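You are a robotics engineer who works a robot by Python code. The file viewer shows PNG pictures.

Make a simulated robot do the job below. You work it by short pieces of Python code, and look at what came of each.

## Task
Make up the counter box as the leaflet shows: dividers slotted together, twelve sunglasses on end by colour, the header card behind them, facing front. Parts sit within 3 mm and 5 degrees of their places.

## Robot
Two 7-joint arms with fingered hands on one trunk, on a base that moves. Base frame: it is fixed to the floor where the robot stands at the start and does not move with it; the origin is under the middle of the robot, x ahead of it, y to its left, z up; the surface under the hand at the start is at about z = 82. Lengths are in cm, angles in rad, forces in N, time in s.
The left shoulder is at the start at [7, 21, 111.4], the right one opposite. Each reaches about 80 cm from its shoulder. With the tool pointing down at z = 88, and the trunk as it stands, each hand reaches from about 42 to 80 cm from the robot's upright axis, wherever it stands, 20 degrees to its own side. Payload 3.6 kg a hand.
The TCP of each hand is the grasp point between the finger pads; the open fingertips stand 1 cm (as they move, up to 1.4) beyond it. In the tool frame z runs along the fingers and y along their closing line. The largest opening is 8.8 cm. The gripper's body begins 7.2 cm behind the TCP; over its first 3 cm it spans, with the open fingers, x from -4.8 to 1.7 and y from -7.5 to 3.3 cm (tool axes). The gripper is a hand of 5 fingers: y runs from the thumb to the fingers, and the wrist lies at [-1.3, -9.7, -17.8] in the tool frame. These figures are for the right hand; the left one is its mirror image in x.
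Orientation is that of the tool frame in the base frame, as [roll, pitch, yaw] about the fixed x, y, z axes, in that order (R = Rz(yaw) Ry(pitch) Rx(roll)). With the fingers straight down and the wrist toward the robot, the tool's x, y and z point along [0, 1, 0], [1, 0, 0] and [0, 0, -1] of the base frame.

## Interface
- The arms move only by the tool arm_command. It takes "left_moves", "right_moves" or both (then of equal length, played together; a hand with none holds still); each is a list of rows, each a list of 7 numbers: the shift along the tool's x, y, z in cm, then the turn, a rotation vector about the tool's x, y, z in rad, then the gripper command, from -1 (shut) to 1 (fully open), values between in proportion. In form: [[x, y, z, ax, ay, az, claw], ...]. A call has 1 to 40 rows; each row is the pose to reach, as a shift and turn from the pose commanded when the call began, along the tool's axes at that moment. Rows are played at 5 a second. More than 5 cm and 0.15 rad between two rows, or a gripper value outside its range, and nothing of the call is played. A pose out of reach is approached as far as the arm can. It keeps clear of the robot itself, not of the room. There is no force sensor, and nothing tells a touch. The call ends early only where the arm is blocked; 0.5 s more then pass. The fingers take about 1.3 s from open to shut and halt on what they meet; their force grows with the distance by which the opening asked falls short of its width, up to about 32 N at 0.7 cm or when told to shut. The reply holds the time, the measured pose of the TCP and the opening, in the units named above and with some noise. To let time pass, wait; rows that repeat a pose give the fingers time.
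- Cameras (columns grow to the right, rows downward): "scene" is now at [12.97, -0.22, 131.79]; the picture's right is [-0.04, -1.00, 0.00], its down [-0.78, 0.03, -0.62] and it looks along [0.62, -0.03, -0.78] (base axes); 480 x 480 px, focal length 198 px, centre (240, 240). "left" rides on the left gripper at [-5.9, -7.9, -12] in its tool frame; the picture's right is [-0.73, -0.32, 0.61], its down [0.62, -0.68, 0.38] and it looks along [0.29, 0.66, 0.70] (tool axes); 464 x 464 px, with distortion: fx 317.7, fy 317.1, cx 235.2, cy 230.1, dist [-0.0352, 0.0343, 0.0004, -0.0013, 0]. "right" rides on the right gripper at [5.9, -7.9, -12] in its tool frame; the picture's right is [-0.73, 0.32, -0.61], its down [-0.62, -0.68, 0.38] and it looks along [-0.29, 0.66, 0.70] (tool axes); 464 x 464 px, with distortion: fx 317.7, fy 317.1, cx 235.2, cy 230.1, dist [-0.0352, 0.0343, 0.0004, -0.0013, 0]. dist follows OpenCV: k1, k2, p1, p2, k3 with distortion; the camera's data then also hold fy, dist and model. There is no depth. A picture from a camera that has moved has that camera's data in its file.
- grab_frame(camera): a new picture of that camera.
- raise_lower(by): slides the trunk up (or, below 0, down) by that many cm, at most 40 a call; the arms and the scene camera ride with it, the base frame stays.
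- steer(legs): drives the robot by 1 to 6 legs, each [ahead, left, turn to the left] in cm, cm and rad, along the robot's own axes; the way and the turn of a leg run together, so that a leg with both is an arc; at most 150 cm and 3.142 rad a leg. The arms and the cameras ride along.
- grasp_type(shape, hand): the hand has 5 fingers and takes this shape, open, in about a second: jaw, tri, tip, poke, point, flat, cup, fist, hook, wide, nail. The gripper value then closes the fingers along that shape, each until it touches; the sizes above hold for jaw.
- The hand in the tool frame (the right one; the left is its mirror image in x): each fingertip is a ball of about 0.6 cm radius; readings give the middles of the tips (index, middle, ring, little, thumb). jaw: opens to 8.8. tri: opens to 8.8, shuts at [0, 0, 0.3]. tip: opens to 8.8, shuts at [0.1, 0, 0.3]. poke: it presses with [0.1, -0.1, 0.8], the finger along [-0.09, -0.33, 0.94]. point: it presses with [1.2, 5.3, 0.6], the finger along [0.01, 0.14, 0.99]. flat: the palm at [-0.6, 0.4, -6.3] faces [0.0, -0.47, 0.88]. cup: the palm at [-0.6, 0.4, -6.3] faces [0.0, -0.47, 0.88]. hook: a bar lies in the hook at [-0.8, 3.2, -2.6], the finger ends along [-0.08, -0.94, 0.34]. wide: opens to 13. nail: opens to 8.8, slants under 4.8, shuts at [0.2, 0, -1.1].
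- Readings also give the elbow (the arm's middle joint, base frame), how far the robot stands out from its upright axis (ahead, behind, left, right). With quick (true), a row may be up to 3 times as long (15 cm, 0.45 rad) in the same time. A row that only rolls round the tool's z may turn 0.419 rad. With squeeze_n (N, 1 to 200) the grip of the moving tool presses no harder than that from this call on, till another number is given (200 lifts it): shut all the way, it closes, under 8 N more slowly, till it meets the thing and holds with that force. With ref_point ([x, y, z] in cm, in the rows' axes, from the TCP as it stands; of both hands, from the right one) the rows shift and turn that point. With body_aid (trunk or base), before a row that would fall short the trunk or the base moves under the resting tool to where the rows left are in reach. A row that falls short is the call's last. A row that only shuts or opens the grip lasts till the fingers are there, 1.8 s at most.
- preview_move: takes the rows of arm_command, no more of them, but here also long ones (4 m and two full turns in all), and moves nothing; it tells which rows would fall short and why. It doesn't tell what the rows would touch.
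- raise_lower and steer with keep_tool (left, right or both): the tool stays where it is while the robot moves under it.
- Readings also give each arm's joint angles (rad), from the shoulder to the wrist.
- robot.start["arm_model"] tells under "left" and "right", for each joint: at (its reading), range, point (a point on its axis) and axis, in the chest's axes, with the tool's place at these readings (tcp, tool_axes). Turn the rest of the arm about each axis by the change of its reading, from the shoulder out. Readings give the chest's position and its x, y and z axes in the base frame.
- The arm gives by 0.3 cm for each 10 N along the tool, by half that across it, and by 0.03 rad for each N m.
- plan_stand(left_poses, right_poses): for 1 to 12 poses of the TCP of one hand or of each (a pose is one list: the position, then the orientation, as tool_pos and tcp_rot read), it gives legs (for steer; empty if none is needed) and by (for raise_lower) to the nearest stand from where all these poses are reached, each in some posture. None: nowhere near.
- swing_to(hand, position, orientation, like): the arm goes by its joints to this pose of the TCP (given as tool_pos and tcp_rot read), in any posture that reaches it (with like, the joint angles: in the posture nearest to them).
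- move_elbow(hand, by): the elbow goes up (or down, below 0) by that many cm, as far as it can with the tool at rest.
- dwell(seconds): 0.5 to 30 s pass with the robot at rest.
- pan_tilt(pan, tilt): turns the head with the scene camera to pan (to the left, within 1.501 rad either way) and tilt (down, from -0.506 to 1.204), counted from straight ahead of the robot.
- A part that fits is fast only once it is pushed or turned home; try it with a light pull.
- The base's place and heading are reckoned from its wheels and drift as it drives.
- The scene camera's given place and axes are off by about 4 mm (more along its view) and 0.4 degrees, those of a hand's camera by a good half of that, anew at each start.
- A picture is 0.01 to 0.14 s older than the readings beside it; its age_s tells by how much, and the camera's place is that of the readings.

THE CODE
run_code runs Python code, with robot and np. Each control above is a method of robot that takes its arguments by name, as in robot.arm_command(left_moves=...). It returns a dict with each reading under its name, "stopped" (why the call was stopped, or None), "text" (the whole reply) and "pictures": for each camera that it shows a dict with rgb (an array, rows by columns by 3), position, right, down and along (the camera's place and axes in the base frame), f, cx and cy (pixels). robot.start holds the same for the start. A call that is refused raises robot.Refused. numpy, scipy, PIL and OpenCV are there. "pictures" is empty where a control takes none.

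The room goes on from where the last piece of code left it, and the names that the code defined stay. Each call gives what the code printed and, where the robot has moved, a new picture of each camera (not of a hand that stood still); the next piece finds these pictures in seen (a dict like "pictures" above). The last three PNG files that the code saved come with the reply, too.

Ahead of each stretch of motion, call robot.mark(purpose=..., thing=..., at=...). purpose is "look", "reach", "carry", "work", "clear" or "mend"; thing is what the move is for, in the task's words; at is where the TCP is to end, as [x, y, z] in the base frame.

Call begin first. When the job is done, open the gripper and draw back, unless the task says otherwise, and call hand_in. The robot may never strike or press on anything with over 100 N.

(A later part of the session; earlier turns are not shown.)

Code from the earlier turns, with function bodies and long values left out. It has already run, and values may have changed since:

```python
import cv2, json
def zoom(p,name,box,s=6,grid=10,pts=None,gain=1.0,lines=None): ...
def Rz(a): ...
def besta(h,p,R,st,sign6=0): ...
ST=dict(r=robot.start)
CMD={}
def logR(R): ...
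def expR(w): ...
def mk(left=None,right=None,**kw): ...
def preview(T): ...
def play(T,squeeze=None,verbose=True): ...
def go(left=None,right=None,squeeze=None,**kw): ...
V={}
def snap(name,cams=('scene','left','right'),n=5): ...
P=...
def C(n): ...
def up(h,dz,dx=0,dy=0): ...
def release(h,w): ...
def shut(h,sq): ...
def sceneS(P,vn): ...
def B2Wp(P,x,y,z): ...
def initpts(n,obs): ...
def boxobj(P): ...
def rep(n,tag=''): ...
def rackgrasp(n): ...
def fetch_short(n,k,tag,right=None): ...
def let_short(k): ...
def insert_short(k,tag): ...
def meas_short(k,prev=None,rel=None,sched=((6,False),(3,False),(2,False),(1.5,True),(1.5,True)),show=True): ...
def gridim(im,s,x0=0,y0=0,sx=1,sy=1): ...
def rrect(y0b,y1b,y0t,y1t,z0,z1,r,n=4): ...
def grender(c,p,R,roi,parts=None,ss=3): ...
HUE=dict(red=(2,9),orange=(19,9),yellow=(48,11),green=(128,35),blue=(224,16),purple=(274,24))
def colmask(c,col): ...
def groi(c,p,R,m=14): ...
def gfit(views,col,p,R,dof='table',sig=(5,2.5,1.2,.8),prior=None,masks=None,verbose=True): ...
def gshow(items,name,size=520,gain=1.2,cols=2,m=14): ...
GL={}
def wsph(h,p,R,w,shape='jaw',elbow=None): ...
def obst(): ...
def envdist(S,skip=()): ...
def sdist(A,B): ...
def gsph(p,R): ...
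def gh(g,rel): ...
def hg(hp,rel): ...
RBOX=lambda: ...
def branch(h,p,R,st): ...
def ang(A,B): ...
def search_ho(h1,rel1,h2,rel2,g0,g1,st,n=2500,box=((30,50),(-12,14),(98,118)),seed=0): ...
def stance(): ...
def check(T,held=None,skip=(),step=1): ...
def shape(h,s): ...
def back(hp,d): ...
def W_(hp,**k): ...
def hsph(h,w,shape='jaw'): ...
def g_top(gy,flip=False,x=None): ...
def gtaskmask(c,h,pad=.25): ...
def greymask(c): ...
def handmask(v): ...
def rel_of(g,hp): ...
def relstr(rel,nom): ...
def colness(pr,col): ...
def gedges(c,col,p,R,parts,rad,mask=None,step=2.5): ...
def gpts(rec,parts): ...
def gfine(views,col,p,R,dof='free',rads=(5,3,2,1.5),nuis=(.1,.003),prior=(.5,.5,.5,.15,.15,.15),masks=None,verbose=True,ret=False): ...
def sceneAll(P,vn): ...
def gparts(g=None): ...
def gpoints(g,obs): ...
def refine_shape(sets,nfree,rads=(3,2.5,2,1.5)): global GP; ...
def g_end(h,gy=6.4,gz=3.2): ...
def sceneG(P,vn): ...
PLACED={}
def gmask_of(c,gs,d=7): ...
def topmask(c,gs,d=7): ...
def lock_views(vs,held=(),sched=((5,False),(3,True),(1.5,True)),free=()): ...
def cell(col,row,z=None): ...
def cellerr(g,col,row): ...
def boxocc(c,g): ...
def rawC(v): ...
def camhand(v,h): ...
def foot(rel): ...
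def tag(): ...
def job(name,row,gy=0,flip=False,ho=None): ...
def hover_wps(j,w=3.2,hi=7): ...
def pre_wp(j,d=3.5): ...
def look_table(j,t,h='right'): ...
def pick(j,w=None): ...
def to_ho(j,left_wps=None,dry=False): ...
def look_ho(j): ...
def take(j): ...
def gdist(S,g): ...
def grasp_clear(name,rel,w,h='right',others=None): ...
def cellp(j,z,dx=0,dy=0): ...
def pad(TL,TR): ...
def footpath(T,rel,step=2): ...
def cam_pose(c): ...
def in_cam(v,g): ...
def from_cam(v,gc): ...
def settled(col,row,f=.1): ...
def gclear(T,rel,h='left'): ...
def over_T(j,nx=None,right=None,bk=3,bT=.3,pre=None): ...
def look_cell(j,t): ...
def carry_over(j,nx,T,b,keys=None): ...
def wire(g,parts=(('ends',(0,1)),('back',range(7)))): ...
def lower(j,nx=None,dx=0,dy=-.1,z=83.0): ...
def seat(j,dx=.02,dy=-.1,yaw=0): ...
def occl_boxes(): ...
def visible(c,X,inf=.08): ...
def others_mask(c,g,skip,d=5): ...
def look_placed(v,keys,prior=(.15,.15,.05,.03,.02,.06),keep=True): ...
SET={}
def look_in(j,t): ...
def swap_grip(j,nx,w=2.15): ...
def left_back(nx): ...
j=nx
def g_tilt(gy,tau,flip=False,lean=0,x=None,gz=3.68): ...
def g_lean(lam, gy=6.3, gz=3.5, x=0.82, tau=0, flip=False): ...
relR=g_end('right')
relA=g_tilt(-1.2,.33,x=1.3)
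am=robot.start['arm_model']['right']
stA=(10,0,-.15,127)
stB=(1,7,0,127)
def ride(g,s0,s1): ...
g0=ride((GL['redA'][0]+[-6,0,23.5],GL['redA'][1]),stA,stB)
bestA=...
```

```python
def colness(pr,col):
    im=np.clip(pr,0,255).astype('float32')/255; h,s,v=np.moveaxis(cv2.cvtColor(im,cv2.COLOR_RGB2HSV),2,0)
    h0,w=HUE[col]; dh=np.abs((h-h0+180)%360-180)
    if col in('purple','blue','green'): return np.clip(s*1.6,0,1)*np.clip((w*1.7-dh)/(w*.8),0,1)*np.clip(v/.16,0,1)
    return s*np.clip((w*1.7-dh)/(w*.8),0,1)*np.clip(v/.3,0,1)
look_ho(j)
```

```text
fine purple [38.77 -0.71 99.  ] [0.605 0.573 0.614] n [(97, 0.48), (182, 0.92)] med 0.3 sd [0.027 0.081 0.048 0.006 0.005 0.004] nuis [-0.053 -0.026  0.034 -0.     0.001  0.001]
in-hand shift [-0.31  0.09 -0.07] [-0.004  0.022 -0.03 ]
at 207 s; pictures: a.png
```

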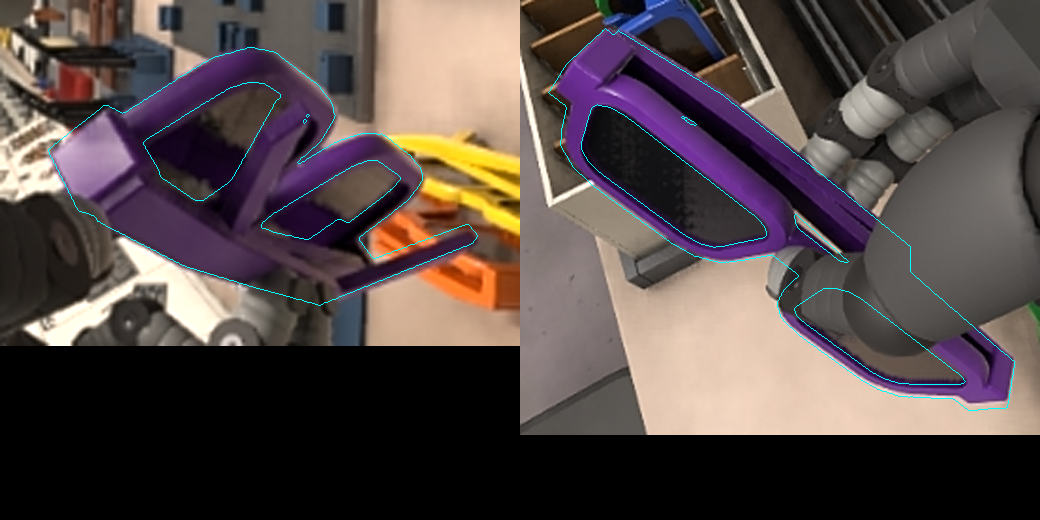

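```python
def take(j,gy=6.3):
    g=j['g'];gl=gh(g,g_end('left',gy))
    robot.mark(purpose='reach',thing=j['thing'],at=gl[0].round(1).tolist())
    go(left=[W_(back(gl,1.6),v=6),W_(gl,v=4)],win=.3)
    r=shut('left',8)
    if not .9<r['left_width']<1.8: raise RuntimeError('odd width')
    release('right',3.2)
    j['relL']=np.array([.9,gy-.05,3.25]),g_end('left')[1]
take(j)
T,b=over_T(j,None,right=[dict(p=back(CMD['right'],4)[0]+[0,-6,0],R=CMD['right'][1])],bk=4,bT=.5);check(T,held={'left':j['relL']},skip=('boxfill',));g_=gclear(T,j['relL']);print(g_);assert min(g_[3:])>1.5
t=carry_over(j,None,T,b)
```

```text
left at [ 39.17   2.81 105.04] err [-0.   -0.1  -0.07] [ 0.002 -0.003  0.001] w 2.96 q [1.16, 0.72, -1.38, 1.71, 2.35, -0.78, -2.08]
left at [ 39.11   2.84 105.11] err [-0.06 -0.07 -0.  ] [ 0.002 -0.003  0.001] w 1.1 q [1.15, 0.72, -1.38, 1.71, 2.35, -0.78, -2.08]
right at [ 42.17  -1.16 101.12] err [ 0.02 -0.14  0.06] [-0.002 -0.002 -0.002] w 3.14 q [1.37, 0.62, -1.62, 1.37, 2.18, -0.99, 0.05]
16 rows {'left env': (11.36, 'box:32', 0), 'left margin': (0.52, '', 0), 'right env': (10.96, 'box:1', 0), 'right margin': (0.29, '', 6), 'hands': (4.26, '', 0), 'glasses env': (0.14, 'box:0', 15), 'glasses-other hand': (-0.03, '', 0)}
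[0.12, 0.49, 1.75, 3.1, 4.41, 6.62, 8.52, 9.98, 11.46, 12.93, 14.43, 15.61, 16.21, 16.29, 16.34, 16.33]
left at [ 40.71  10.95 106.66] err [ 0.09 -0.02  0.17] [-0.003  0.003 -0.006] w 1.15 q [1.73, 0.7, -1.86, 1.69, 2.15, -0.88, -0.86]
right at [ 44.64  -8.59 103.78] err [-0.03 -0.15 -0.03] [-0.002 -0.002 -0.002] w 3.15 q [1.38, 0.7, -1.54, 1.23, 2.23, -1.19, -0.09]
L57 [-0.004  0.078  0.154  0.001  0.    -0.   ]; 
fine purple [ 37.33  10.4  100.24] [1.238 1.185 1.183] n [(206, 0.79)] med 0.41 sd [0.017 0.025 0.056 0.003 0.003 0.009] nuis []
gfit  foot [ 0.05  0.13 10.65] mid [ 0.08  0.08 10.65] turn [ 0.4  0.2 -0.8] deg
gfine foot [-0.07  0.27 10.87] mid [-1.000e-02  2.200e-01  1.087e+01] turn [ 0.4  0.5 -0.7] deg
[0.74 6.27 3.21] [-0.008  0.012 -0.007]
green back foot [ 0.1  -0.18 -0.03] mid [-0.31  0.07 -0.05] turn [-2.  -3.5 -2.4] deg
blue back foot [ 0.15 -0.03 -0.03] mid [-0.16  0.09 -0.04] turn [-0.8 -2.7 -7.3] deg
at 216 s; pictures: scene, right, left, a.png
```

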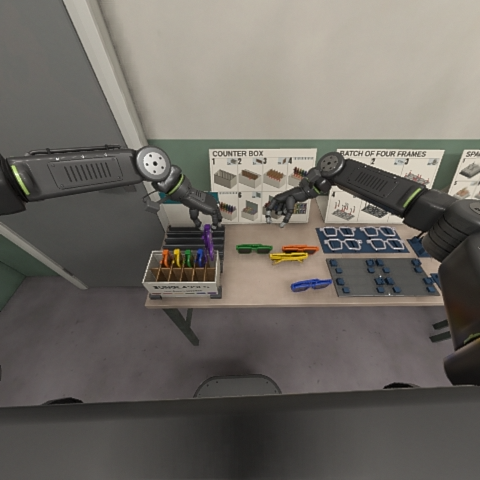

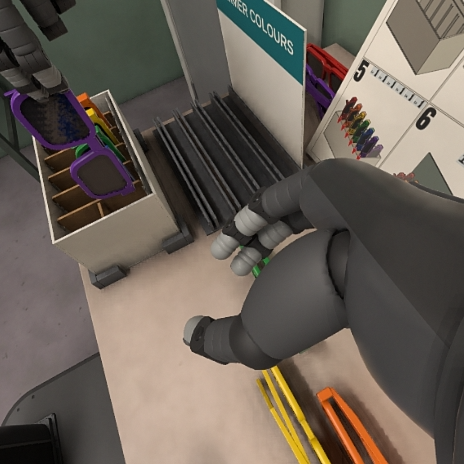

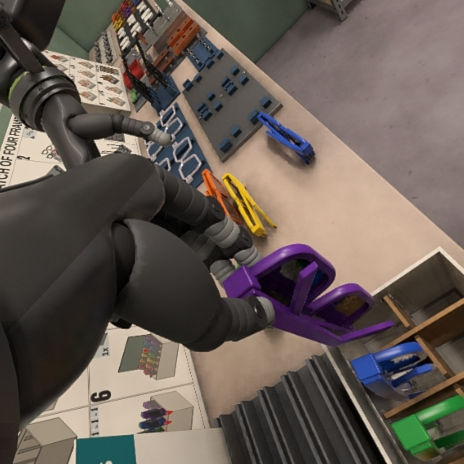

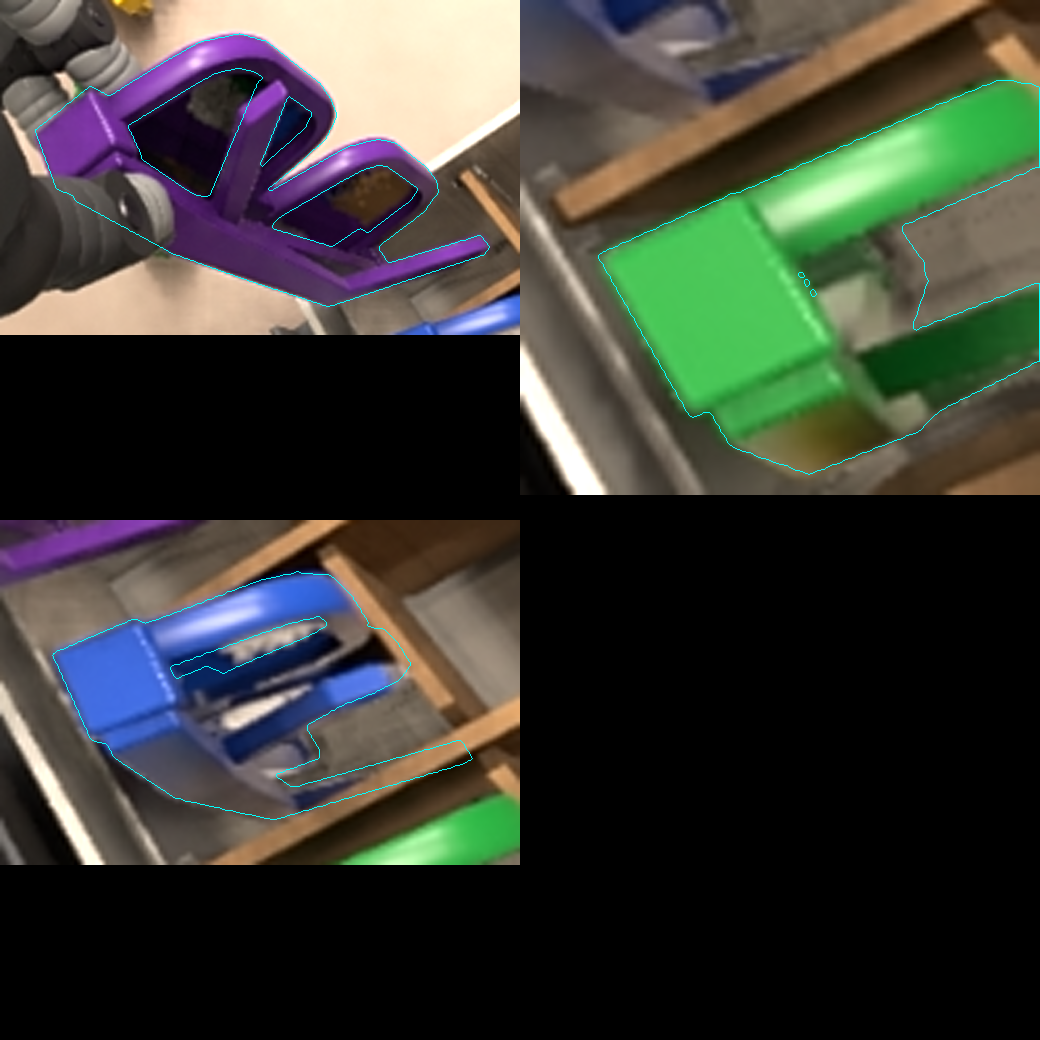

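```python
gB=PLACED['blue','back'];st=stance()
relF=np.array([.82,6.3,3.55]),g_end('left')[1]
for nm,rel in(('flipped',relF),('normal',g_end('right'))):
    gp=gh(gB,rel);print(nm,besta('right',*gp,st),besta('right',*gp,st,-1))
    for w in(1.3,2.4): print('  w',w,[ (k[0],gdist(wsph('right',*gp,w,'tri'),g)) for k,g in PLACED.items() if k[0]=='green'])
gpu=settled('purple','back');gpu=(gpu[0]+[0,.1,0],gpu[1])
for gy in(6.3,6.6):
  for w in(1.3,2.3): print('left with purple in',gy,w,gdist(wsph('left',*gh(gB,g_end('left',gy)),w,'tri'),gpu),gdist(wsph('left',*gh(gB,g_end('left',gy)),w,'tri'),PLACED['green','back']))
zoom(C('R57'),'a.png',(0,60,180,260),5,grid=0,gain=1.5)
```

```text
flipped (-9, None, None) (-9, None, None)
  w 1.3 [('green', (0.34, 22))]
  w 2.4 [('green', (-0.07, 21))]
normal (0.63, array([ 1.36,  0.23, -1.71,  1.47,  1.46, -0.73, -0.2 ]), array([ 28., -21., 120.])) (0.63, array([ 1.36,  0.23, -1.71,  1.47,  1.46, -0.73, -0.2 ]), array([ 28., -21., 120.]))
  w 1.3 [('green', (-0.13, 1))]
  w 2.4 [('green', (-0.61, 1))]
left with purple in 6.3 1.3 (-0.25, 6) (0.37, 22)
left with purple in 6.3 2.3 (-0.47, 6) (0.02, 21)
left with purple in 6.6 1.3 (-0.04, 6) (0.53, 21)
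left with purple in 6.6 2.3 (-0.19, 6) (0.06, 21)
at 216 s; pictures: a.png
```

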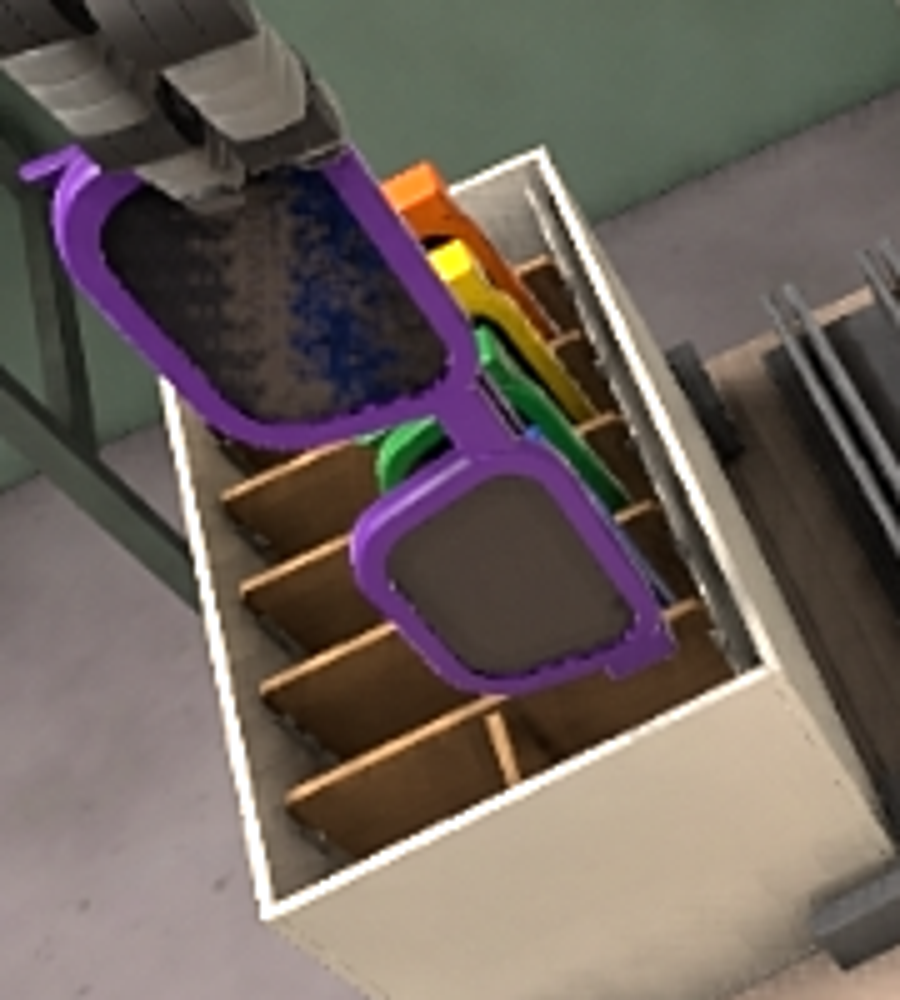

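```python
def rest(col,row,z=None,f=.08,dy=-.14,tilt=-.036,lean=-.017,yaw=0):
    c=cell(col,row,z);Qb=Rz(P['bw']);R=expR(Qb@[lean,tilt,0])@Rz(yaw)@c[1];ft=np.array([.7,-6.94,2.7])
    return c[0]+c[1]@ft+Qb@[f,dy,0]-R@ft,R
print(cellerr(rest('purple','back'),'purple','back'))
def seat(j,**k):
    go(left=[W_(gh(rest(j['col'],j['row'],P['zs']+.03,**k),j['relL3']),v=3,om=.15)],win=.2)
lower(j,None,dx=0,dy=-.08)
t=tag();snap(t,('left',))
gshow(look_in(j,t),'a.png',m=6,gain=1.5)
```

```text
foot [ 0.08 -0.14 -0.03] mid [-0.17 -0.02 -0.03] turn [-1.  -2.1 -0. ] deg
left at [40.56 10.76 96.21] err [-0.02  0.04 -0.  ] [ 0.003 -0.003  0.   ] w 1.14 q [1.54, 0.65, -1.95, 1.63, 2.07, -0.69, -0.93]
L58 [-0.066  0.178  0.167  0.002  0.001 -0.001]; 
unmoved foot [-0.05  0.02  0.47] mid [-0.07 -0.02  0.47] turn [ 0.3 -0.2  0.4] deg
fine purple [37.34 10.05 89.83] [1.205 1.201 1.202] n [(95, 0.6)] med 0.37 sd [0.033 0.031 0.043 0.005 0.006 0.013] nuis []
now     foot [ 0.01 -0.09  0.48] mid [-0.03 -0.06  0.48] turn [-0.3 -0.3  0.9] deg
at 218 s; pictures: scene, left, a.png
```

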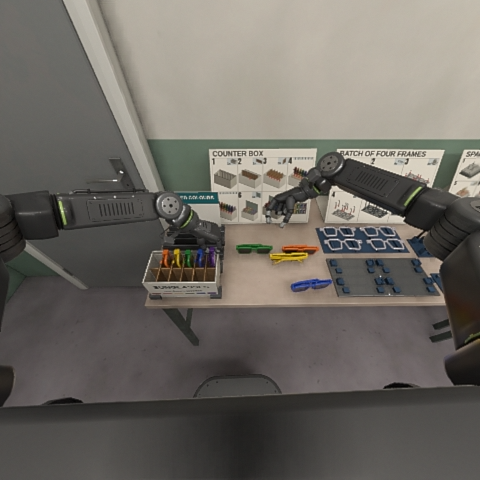

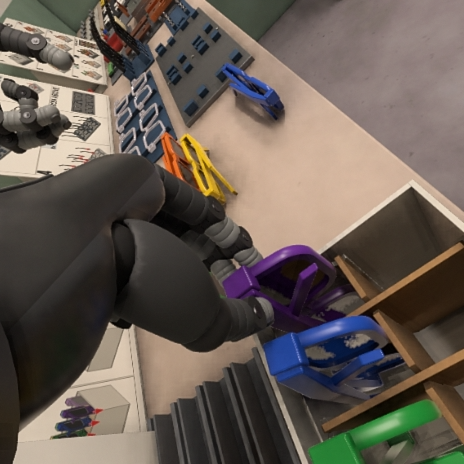

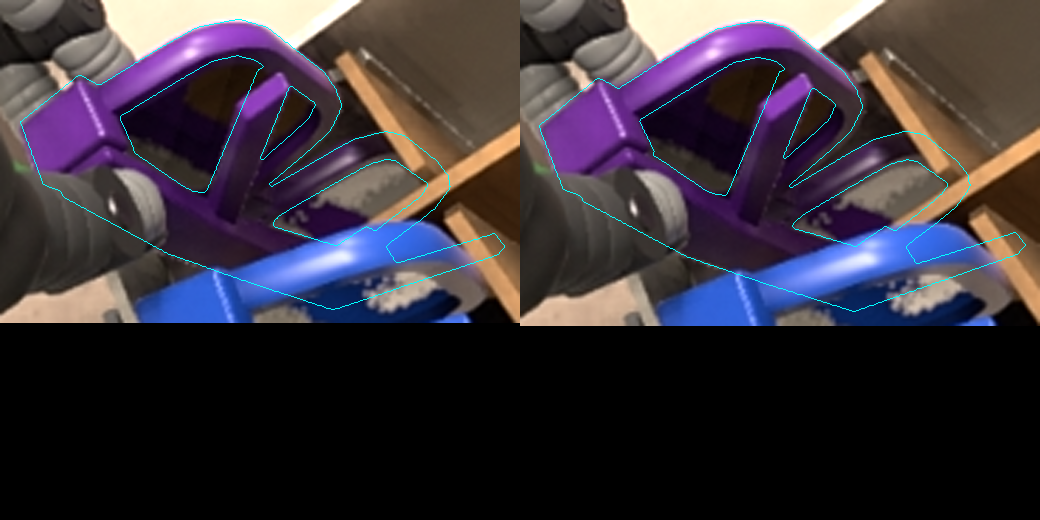

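```python
def seat_check(j):
    global t
    gc=in_cam('L'+t,j['g']);seat(j);j['gc']=gc
    t=tag();snap(t,('left',));it=look_in(j,t)
    r=rest(j['col'],j['row']);g=j['g'];f=np.array([.7,-6.94,2.7]);e=g[0]+g[1]@f-r[0]-r[1]@f;a=np.degrees(logR(g[1]@r[1].T));print('foot err',e.round(2),a.round(1))
    return it,(np.abs(e[:2]).max()<.2 and abs(e[2])<.2 and abs(a[2])<2)
def let_go(j,nx=None,w=2.4):
    robot.mark(purpose='clear',thing=j['thing'],at=up('left',3.5).round(1).tolist())
    T={'left':[(*CMD['left'],w)]}
    if nx: T['right']=[(*CMD['right'],0)]
    r=play(T,squeeze=8)
    PLACED[j['col'],j['row']]=SET[j['col'],j['row']]=rest(j['col'],j['row'],tilt=-.05);GL.pop(j['name'],None)
    if nx:
        nx['w']=r['right_width']
        if not 1.0<nx['w']<2.1: raise RuntimeError('odd width')
    return r
it,ok=seat_check(j)
if ok:
    let_go(j);t=tag();snap(t,('left',));lock_views(['L'+t]);SET['blue','back']=PLACED['blue','back'];it+=look_placed('L'+t,[('blue','back'),('purple','back')])
gshow(it,'a.png',m=6,gain=1.5)
```

```text
left at [40.29 10.86 95.85] err [0.05 0.03 0.09] [0.002 0.003 0.004] w 1.14 q [1.53, 0.67, -1.94, 1.65, 2.05, -0.67, -0.96]
L59 [-0.051  0.156  0.122  0.002  0.001 -0.002]; 
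unmoved foot [ 0.05 -0.21  0.08] mid [-0.15 -0.06  0.08] turn [-1.2 -1.6  0.2] deg
fine purple [37.19 10.06 89.41] [1.18  1.189 1.19 ] n [(90, 0.61)] med 0.36 sd [0.04  0.031 0.042 0.005 0.008 0.013] nuis []
now     foot [ 0.02 -0.24  0.08] mid [-0.17 -0.07  0.08] turn [-1.4 -1.5  0.4] deg
foot err [-0.06 -0.09  0.11] [-0.4  0.6  0.4]
left at [40.29 10.83 95.86] err [ 0.05 -0.    0.1 ] [0.002 0.003 0.004] w 2.38 q [1.53, 0.67, -1.94, 1.65, 2.05, -0.67, -0.96]
L60 [-0.002  0.186  0.147  0.003  0.002 -0.001]; 
blue back foot [ 0.17 -0.04 -0.04] mid [-0.13  0.11 -0.05] turn [-1.  -2.6 -8.5] deg
purple back foot [ 0.17 -0.24 -0.04] mid [-0.24 -0.11 -0.05] turn [-1.  -3.4 -0.8] deg
at 221 s; pictures: scene, left, a.png
```

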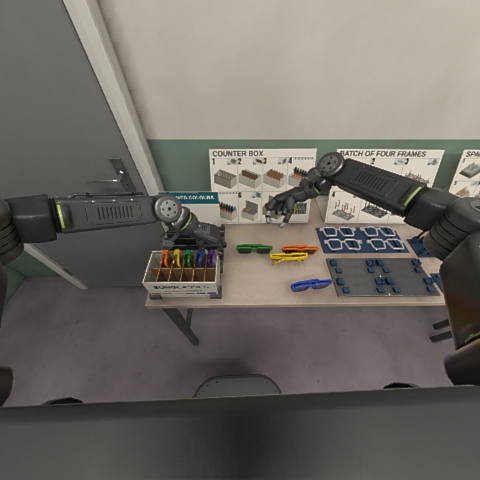

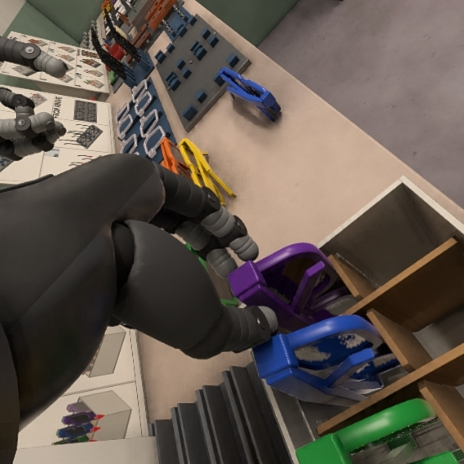

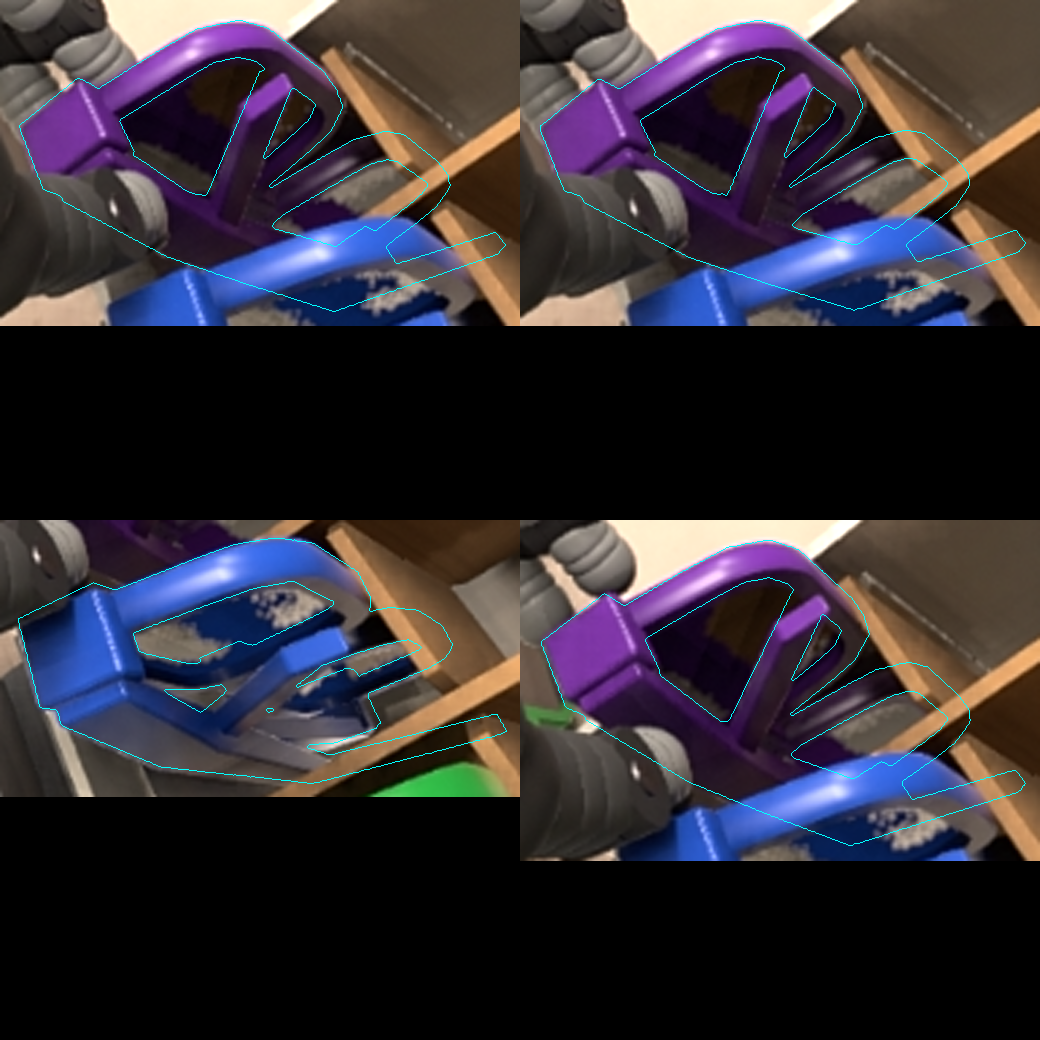

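```python
gB=PLACED['blue','back'];res=[]
for gy in(6.5,6.7,6.85):
  for gz in(3.1,3.3):
    for x in(.7,.8,.9,1.0):
      for a in(0,.1,.2):
        rel=(np.array([x,gy,gz]),Rz(-a)@g_end('left')[1]);gp=gh(gB,rel)
        d={k[0]:min(gdist(wsph('left',*back(gp,e),2.38,'tri'),g)[0] for e in(0,.4,.8)) for k,g in PLACED.items() if k[0] in('green','blue','purple')}
        res.append((round(min(d.values()),2),gy,gz,x,a,d))
for gy in(6.5,6.7,6.85):
    for r in sorted([r for r in res if r[1]==gy],key=lambda r:-r[0])[:3]: print(r)
print(ST['r']['left_fingertips'])
```

```text
(-0.02, 6.5, 3.1, 0.7, 0.1, {'green': 0.01, 'blue': 0.11, 'purple': -0.02})
(-0.08, 6.5, 3.1, 0.8, 0.1, {'green': -0.08, 'blue': 0.21, 'purple': 0.02})
(-0.1, 6.5, 3.3, 0.7, 0.1, {'green': -0.02, 'blue': 0.1, 'purple': -0.1})
(0.03, 6.7, 3.1, 0.7, 0.1, {'green': 0.03, 'blue': 0.17, 'purple': 0.14})
(-0.02, 6.7, 3.3, 0.7, 0.1, {'green': -0.02, 'blue': 0.15, 'purple': 0.08})
(-0.06, 6.7, 3.1, 0.8, 0.1, {'green': -0.06, 'blue': 0.26, 'purple': 0.18})
(0.07, 6.85, 3.1, 0.7, 0.1, {'green': 0.07, 'blue': 0.19, 'purple': 0.27})
(0.06, 6.85, 3.1, 0.9, 0, {'green': 0.06, 'blue': 0.28, 'purple': 0.08})
(0.04, 6.85, 3.1, 0.8, 0, {'green': 0.13, 'blue': 0.36, 'purple': 0.04})
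[[-0.79, 1.73, 0.3], [0.78, 1.81, 0.3], [2.04, -0.55, -4.63], [3.04, -0.77, -5.24], [0.01, -1.89, 0.29]]
at 221 s; pictures: none, as the robot has not moved
```

```python
relX=(np.array([.74,6.72,3.2]),Rz(-.08)@g_end('left')[1]);gp=gh(gB,relX)
robot.mark(purpose='mend',thing='blue sunglasses, turned in their cell',at=gp[0].round(1).tolist())
hv=(gp[0]+[0,0,1.9],gp[1])
T=mk(left=[dict(p=up('left',2.6),R=CMD['left'][1],v=5),W_(hv,v=6)],win=.3)
print([min(gdist(wsph('left',*x,'tri'),g)[0] for g in PLACED.values()) for x in T['left']])
play(T)
t=tag();snap(t,('left',));lock_views(['L'+t])
for k in PLACED: SET[k]=PLACED[k]
gshow(look_placed('L'+t,[('green','back'),('blue','back'),('purple','back')]),'a.png',m=8,gain=1.5)
```

```text
[0.09, 0.44, 0.92, 1.13, 0.94, 0.8, 1.02, 1.13]
left at [40.25 14.35 98.09] err [ 0.1  -0.17  0.11] [ 0.002  0.004 -0.002] w 2.38 q [1.46, 0.78, -1.79, 1.6, 2.2, -0.87, -1.28]
L61 [-0.003  0.053  0.051 -0.     0.001 -0.   ]; 
green back foot [ 0.16 -0.2  -0.03] mid [-0.28  0.04 -0.05] turn [-1.9 -3.6 -1.2] deg
blue back foot [ 0.18  0.13 -0.03] mid [-0.14  0.16 -0.04] turn [-0.1 -2.7 -6.9] deg
purple back foot [ 0.18 -0.18 -0.04] mid [-0.25 -0.11 -0.06] turn [-0.5 -3.6 -3. ] deg
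at 223 s; pictures: scene, left, a.png
```

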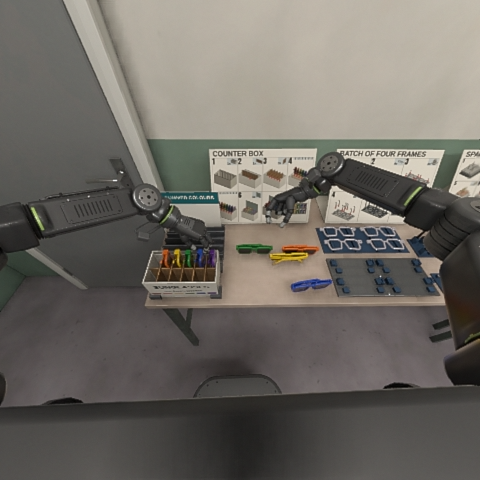

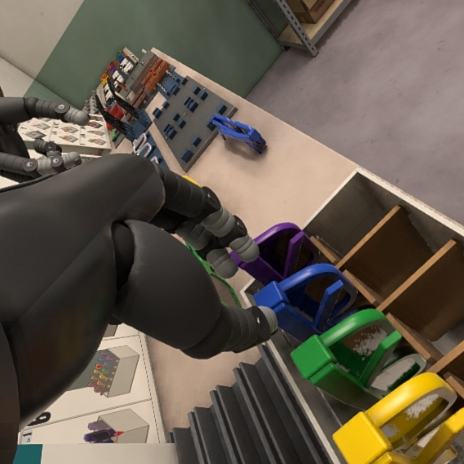

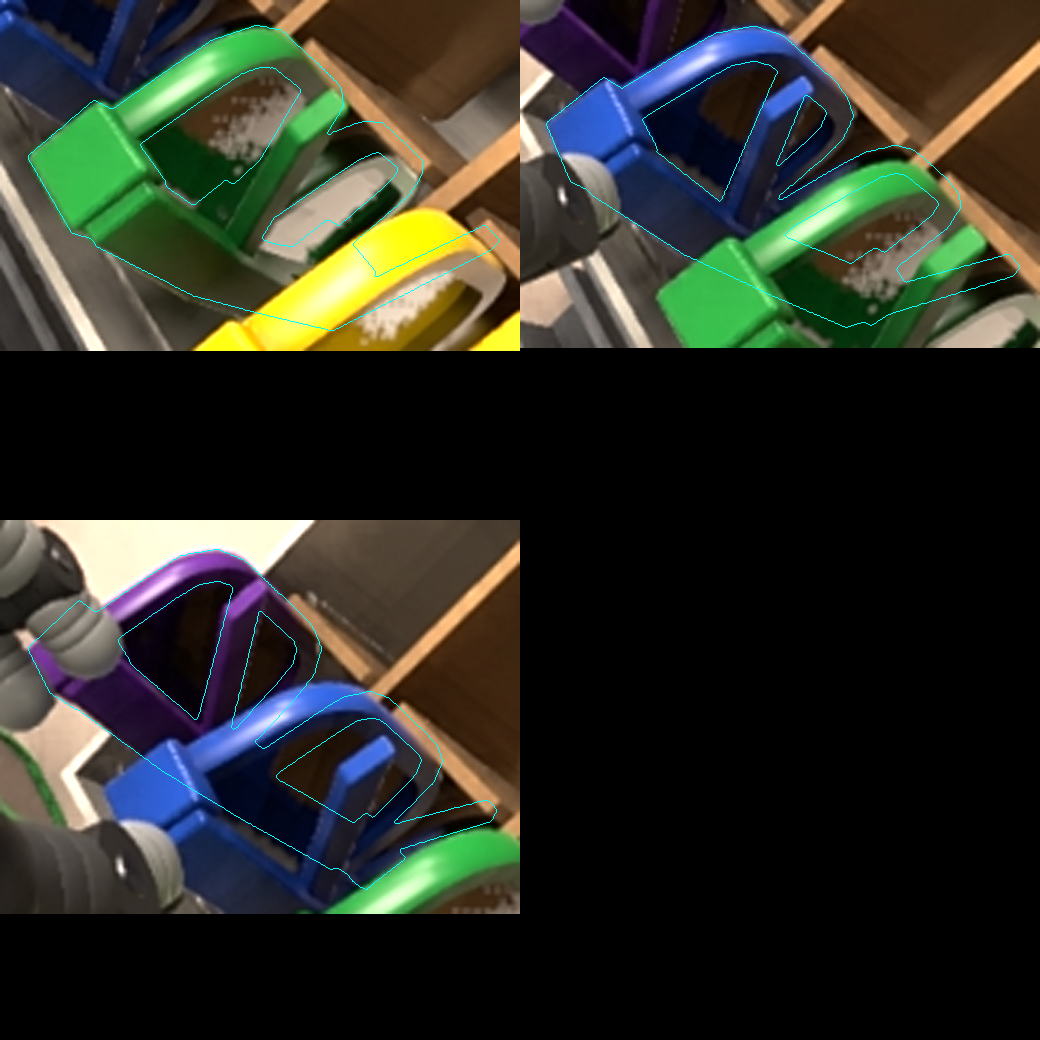

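```python
def hand_true(v,h='left'):
    keep={f'{v}_{i}':P.get(f'{v}_{i}',0) for i in range(6)}
    for k in keep: P[k]=0
    hc=in_cam(v,V[v]['pose_'+h]);P.update(keep);return from_cam(v,hc)
ht=hand_true('L'+t);e=ht[0]-CMD['left'][0];print('hand offset',e.round(2))
gB=PLACED['blue','back'];gp=gh(gB,relX)
go(left=[dict(p=gp[0]-e*.8,R=gp[1],v=2.5)],win=.3)
t=tag();snap(t,('left',));lock_views(['L'+t]);it=look_placed('L'+t,[('green','back'),('blue','back'),('purple','back')],keep=False)
print(rel_of(gB,hand_true('L'+t))[0].round(2))
shut('left',5)
t=tag();snap(t,('left',));lock_views(['L'+t]);SET['blue','back']=gB;it+=look_placed('L'+t,[('blue','back')])
gshow(it,'a.png',m=8,gain=1.5)
```

```text
hand offset [ 0.15 -0.17  0.05]
left at [40.09 14.59 96.08] err [ 0.07 -0.05  0.04] [ 0.     0.002 -0.001] w 2.38 q [1.45, 0.77, -1.84, 1.6, 2.18, -0.82, -1.27]
L62 [-0.183  0.031  0.009  0.002  0.003  0.   ]; 
green back foot [ 0.18 -0.16 -0.01] mid [-0.24  0.03 -0.03] turn [-1.4 -3.5 -2.9] deg
blue back foot [ 0.2  -0.24 -0.02] mid [-0.11 -0.02 -0.03] turn [-1.6 -2.7 -7.7] deg
purple back foot [ 0.15 -0.17 -0.02] mid [-0.24 -0.2  -0.03] turn [ 0.4 -3.2 -3. ] deg
[0.78 6.8  3.24]
left at [40.09 14.58 96.08] err [ 0.07 -0.06  0.04] [ 0.     0.002 -0.001] w 1.1 q [1.45, 0.77, -1.84, 1.6, 2.18, -0.81, -1.27]
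L63 [-0.152  0.044  0.059  0.001  0.003  0.001]; 
blue back foot [ 0.2   0.18 -0.03] mid [-0.12  0.13 -0.04] turn [ 0.6 -2.7 -6.3] deg
at 226 s; pictures: scene, left, a.png
```

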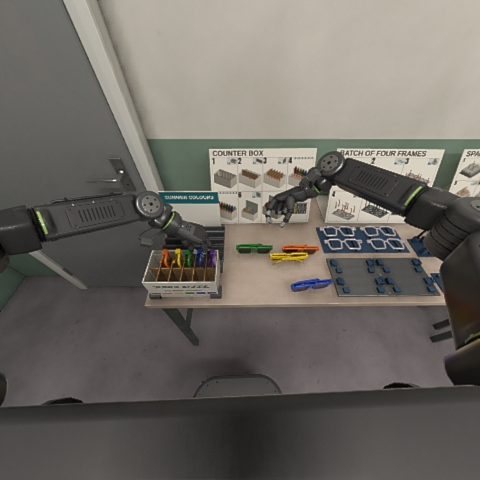

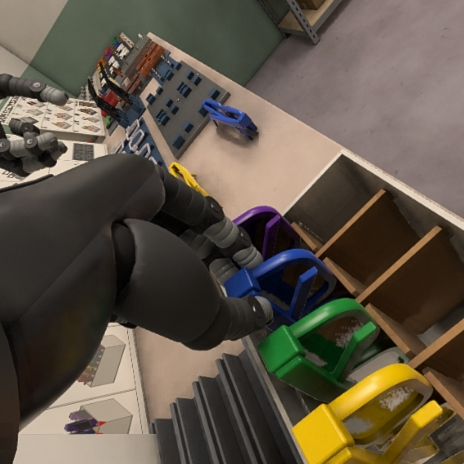

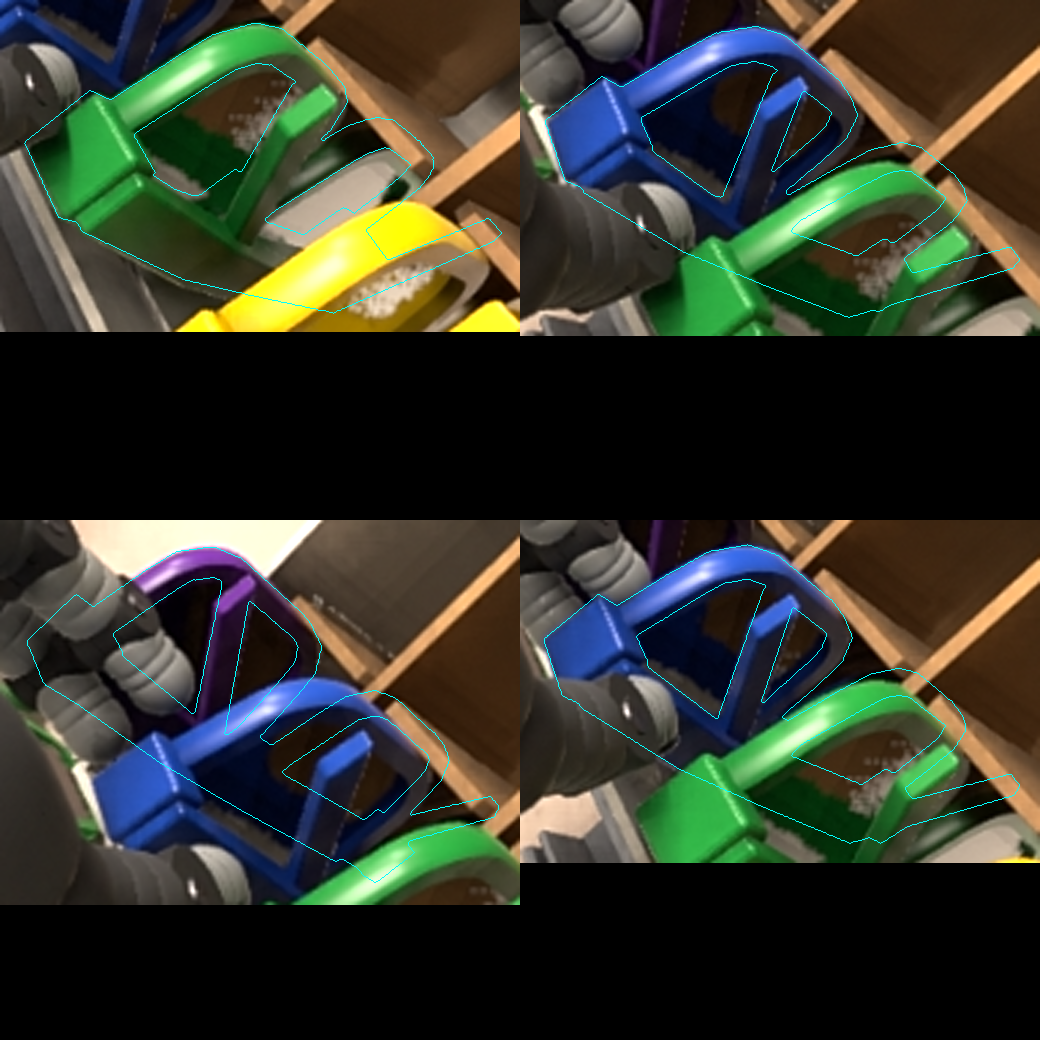

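```python
gB=PLACED['blue','back'];piv=gB[0]+gB[1]@[.7,6.4,2.9];Q=Rz(np.radians(8))
p1=piv+Q@(CMD['left'][0]-piv)+[0,0,.03];R1=Q@CMD['left'][1]
go(left=[dict(p=p1,R=R1,om=.2)],win=.3)
ft=gB[0]+gB[1]@[.7,-6.94,2.9];Rn=Rz(np.radians(7.3))@gB[1]
SET['blue','back']=rest('blue','back',tilt=-.047,yaw=.02)
t=tag();snap(t,('left',));lock_views(['L'+t]);it=look_placed('L'+t,[('green','back'),('blue','back'),('purple','back')],keep=False)
gshow(it,'a.png',m=8,gain=1.5)
```

```text
left at [40.01 14.62 96.04] err [ 0.02 -0.04 -0.03] [ 0.002  0.003 -0.001] w 1.09 q [1.48, 0.81, -1.88, 1.68, 2.11, -0.69, -1.09]
L64 [-0.181  0.011 -0.072  0.003  0.005  0.002]; 
green back foot [ 0.26 -0.18 -0.04] mid [-0.21  0.01 -0.05] turn [-1.5 -3.9 -2. ] deg
blue back foot [ 0.12 -0.4  -0.02] mid [-0.21 -0.17 -0.04] turn [-2.  -2.7  2.6] deg
purple back foot [ 0.13 -0.24 -0.02] mid [-0.26 -0.2  -0.04] turn [-0.2 -3.2 -2.3] deg
at 227 s; pictures: scene, left, a.png
```

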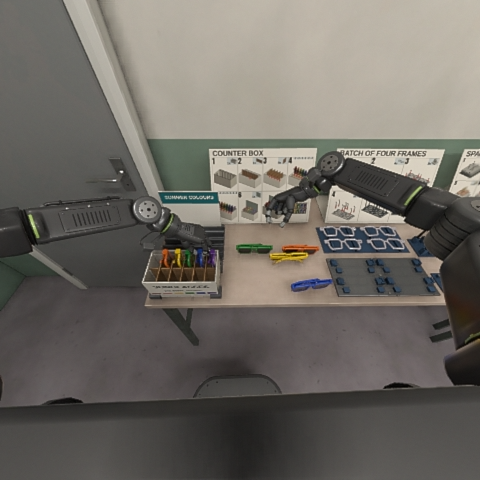

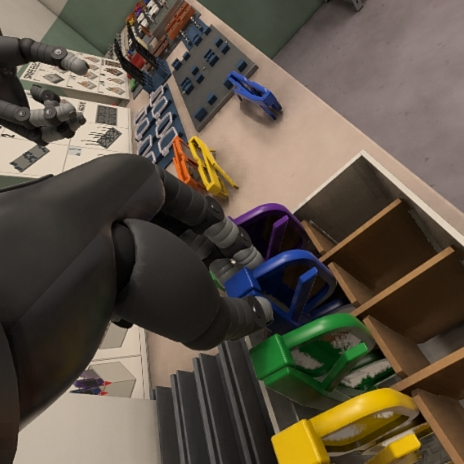

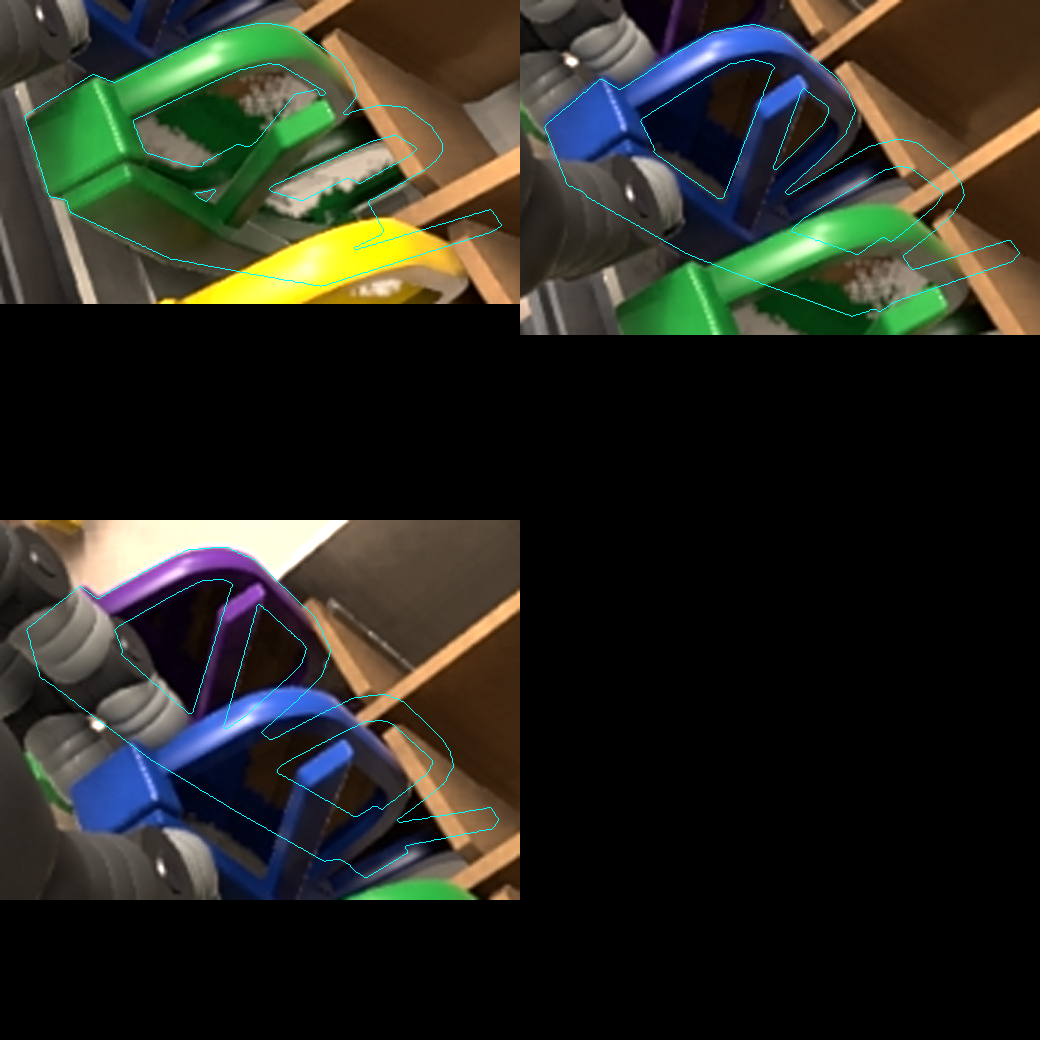

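```python
robot.mark(purpose='clear',thing='blue sunglasses',at=up('left',8).round(1).tolist())
r=release('left',2.35)
t=tag();snap(t,('left',));lock_views(['L'+t]);it=look_placed('L'+t,[('green','back'),('blue','back'),('purple','back')],keep=False)
gshow(it,'a.png',m=8,gain=1.5)
gp=gh(GL['redA'],relA);hiA=(gp[0]+[-2,0,22.5],gp[1]);st=stance();cur=ride(hiA,stA,st);print(cur[0].round(1))
T=mk(left=[dict(p=up('left',1.5),R=CMD['left'][1],v=4),dict(p=up('left',9),R=CMD['left'][1],v=14,w=3.2),W_(cur)]);check(T,skip=('boxfill',));preview(T);
```

```text
left at [40.01 14.62 96.05] err [ 0.02 -0.04 -0.02] [ 0.     0.001 -0.001] w 2.21 q [1.48, 0.81, -1.88, 1.68, 2.11, -0.69, -1.09]
L65 [-0.17   0.01  -0.062  0.002  0.004  0.001]; 
green back foot [ 0.24 -0.19 -0.02] mid [-0.22  0.01 -0.04] turn [-1.5 -3.9 -2.6] deg
blue back foot [ 0.12 -0.15 -0.02] mid [-0.28 -0.15 -0.03] turn [-0.  -3.3  0.1] deg
purple back foot [ 0.1  -0.27 -0.02] mid [-0.29 -0.2  -0.04] turn [-0.5 -3.3 -1.9] deg
[ 51.9  35.1 108.3]
21 rows {'left env': (2.39, 'box:20', 0), 'left margin': (0.3, '', 20), 'hands': (16.21, '', 3)}
21 rows: every row is in reach
left fingertips at the last pose, as now bent (base frame): [[53.5, 34.4, 107.5], [53.3, 36.0, 107.4], [52.7, 37.2, 113.0], [52.6, 38.2, 113.5], [50.0, 35.0, 108.7]]
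at 229 s; pictures: scene, left, a.png
```

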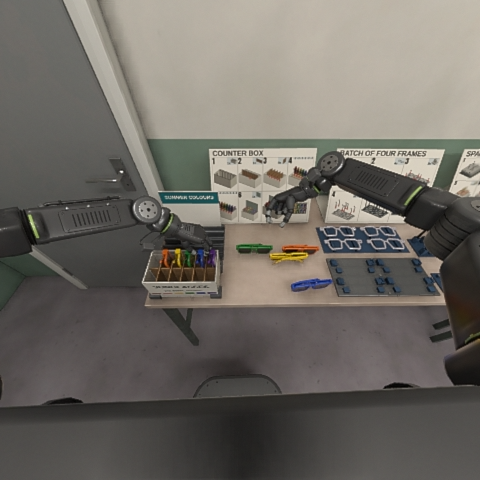

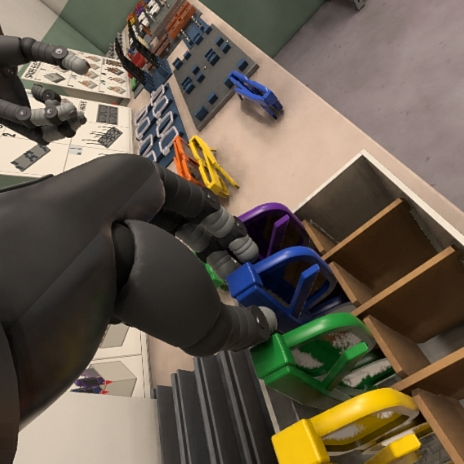

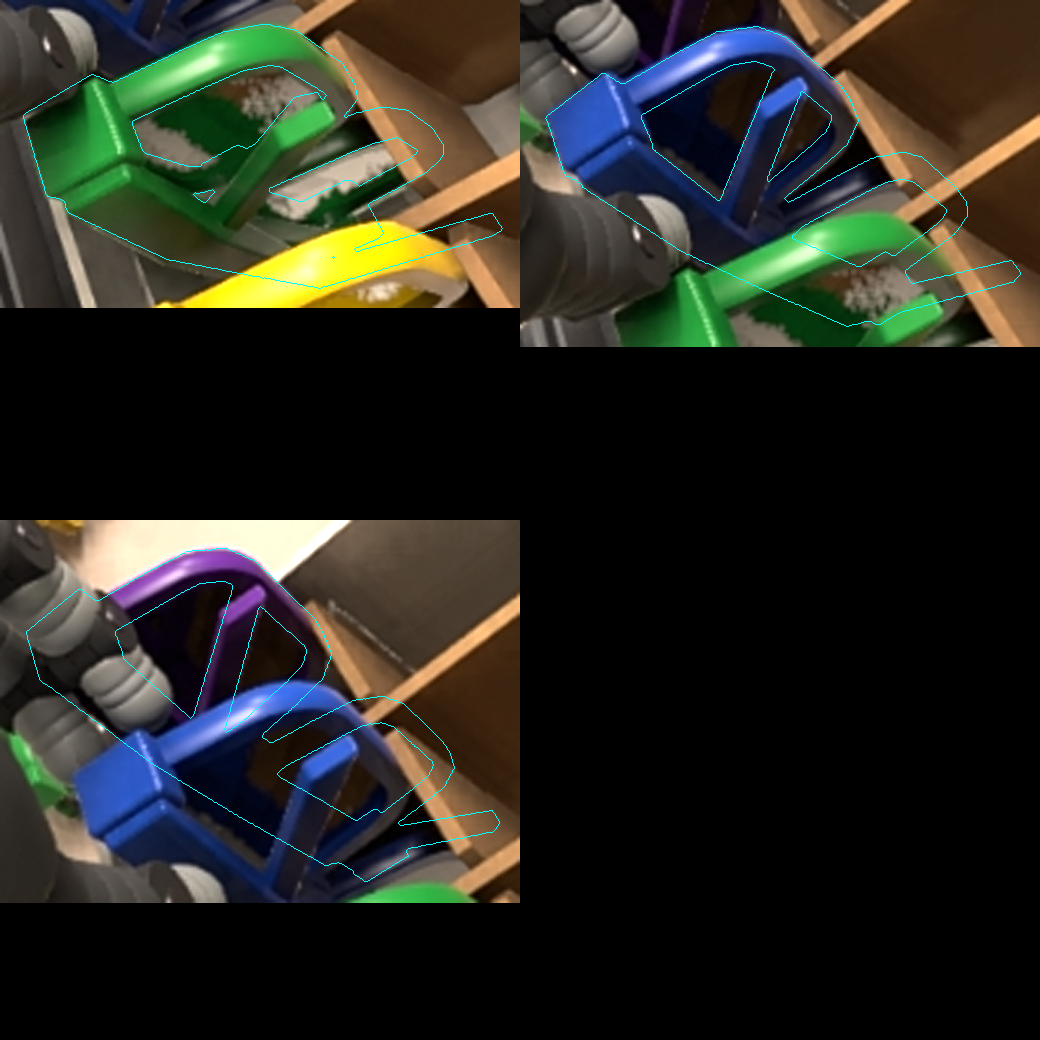

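```python
go(left=[dict(p=up('left',1.5),R=CMD['left'][1],v=4),dict(p=up('left',9),R=CMD['left'][1],v=14,w=3.2)],win=.3)
t=tag();snap(t,('left',));lock_views(['L'+t]);SET={k:rest(*k,tilt=-.055,f=.17) for k in PLACED}
gshow(look_placed('L'+t,list(PLACED)),'a.png',m=8,gain=1.5,cols=3,size=400)
robot.mark(purpose='reach',thing='red sunglasses',at=gp[0].round(1).tolist())
go(left=[W_(cur)])
t=tag();snap(t)
```

```text
left at [ 39.78  14.54 105.04] err [-0.21 -0.12 -0.03] [ 0.     0.001 -0.001] w 2.98 q [1.69, 0.86, -1.85, 1.78, 2.15, -0.82, -0.95]
L66 [-0.028  0.012  0.132  0.    -0.    -0.   ]; 
orange back not seen
yellow back foot [ 0.25 -0.36 -0.04] mid [-0.15 -0.07 -0.05] turn [-2.3 -3.4 -1.7] deg
green back foot [ 0.16 -0.21 -0.04] mid [-0.3   0.03 -0.06] turn [-2.  -3.8 -1.6] deg
blue back foot [ 0.14 -0.04 -0.03] mid [-0.3  -0.09 -0.04] turn [ 0.4 -3.7  0.3] deg
purple back foot [ 0.26 -0.14 -0.03] mid [-0.24 -0.15 -0.05] turn [ 0.1 -4.1 -0.7] deg
left at [ 51.7   35.   108.31] err [-0.16 -0.05 -0.02] [0.001 0.004 0.001] w 2.98 q [1.95, 0.78, -2.14, 1.31, 1.74, -1.09, 0.57]
at 235 s; pictures: scene, left, a.png
```

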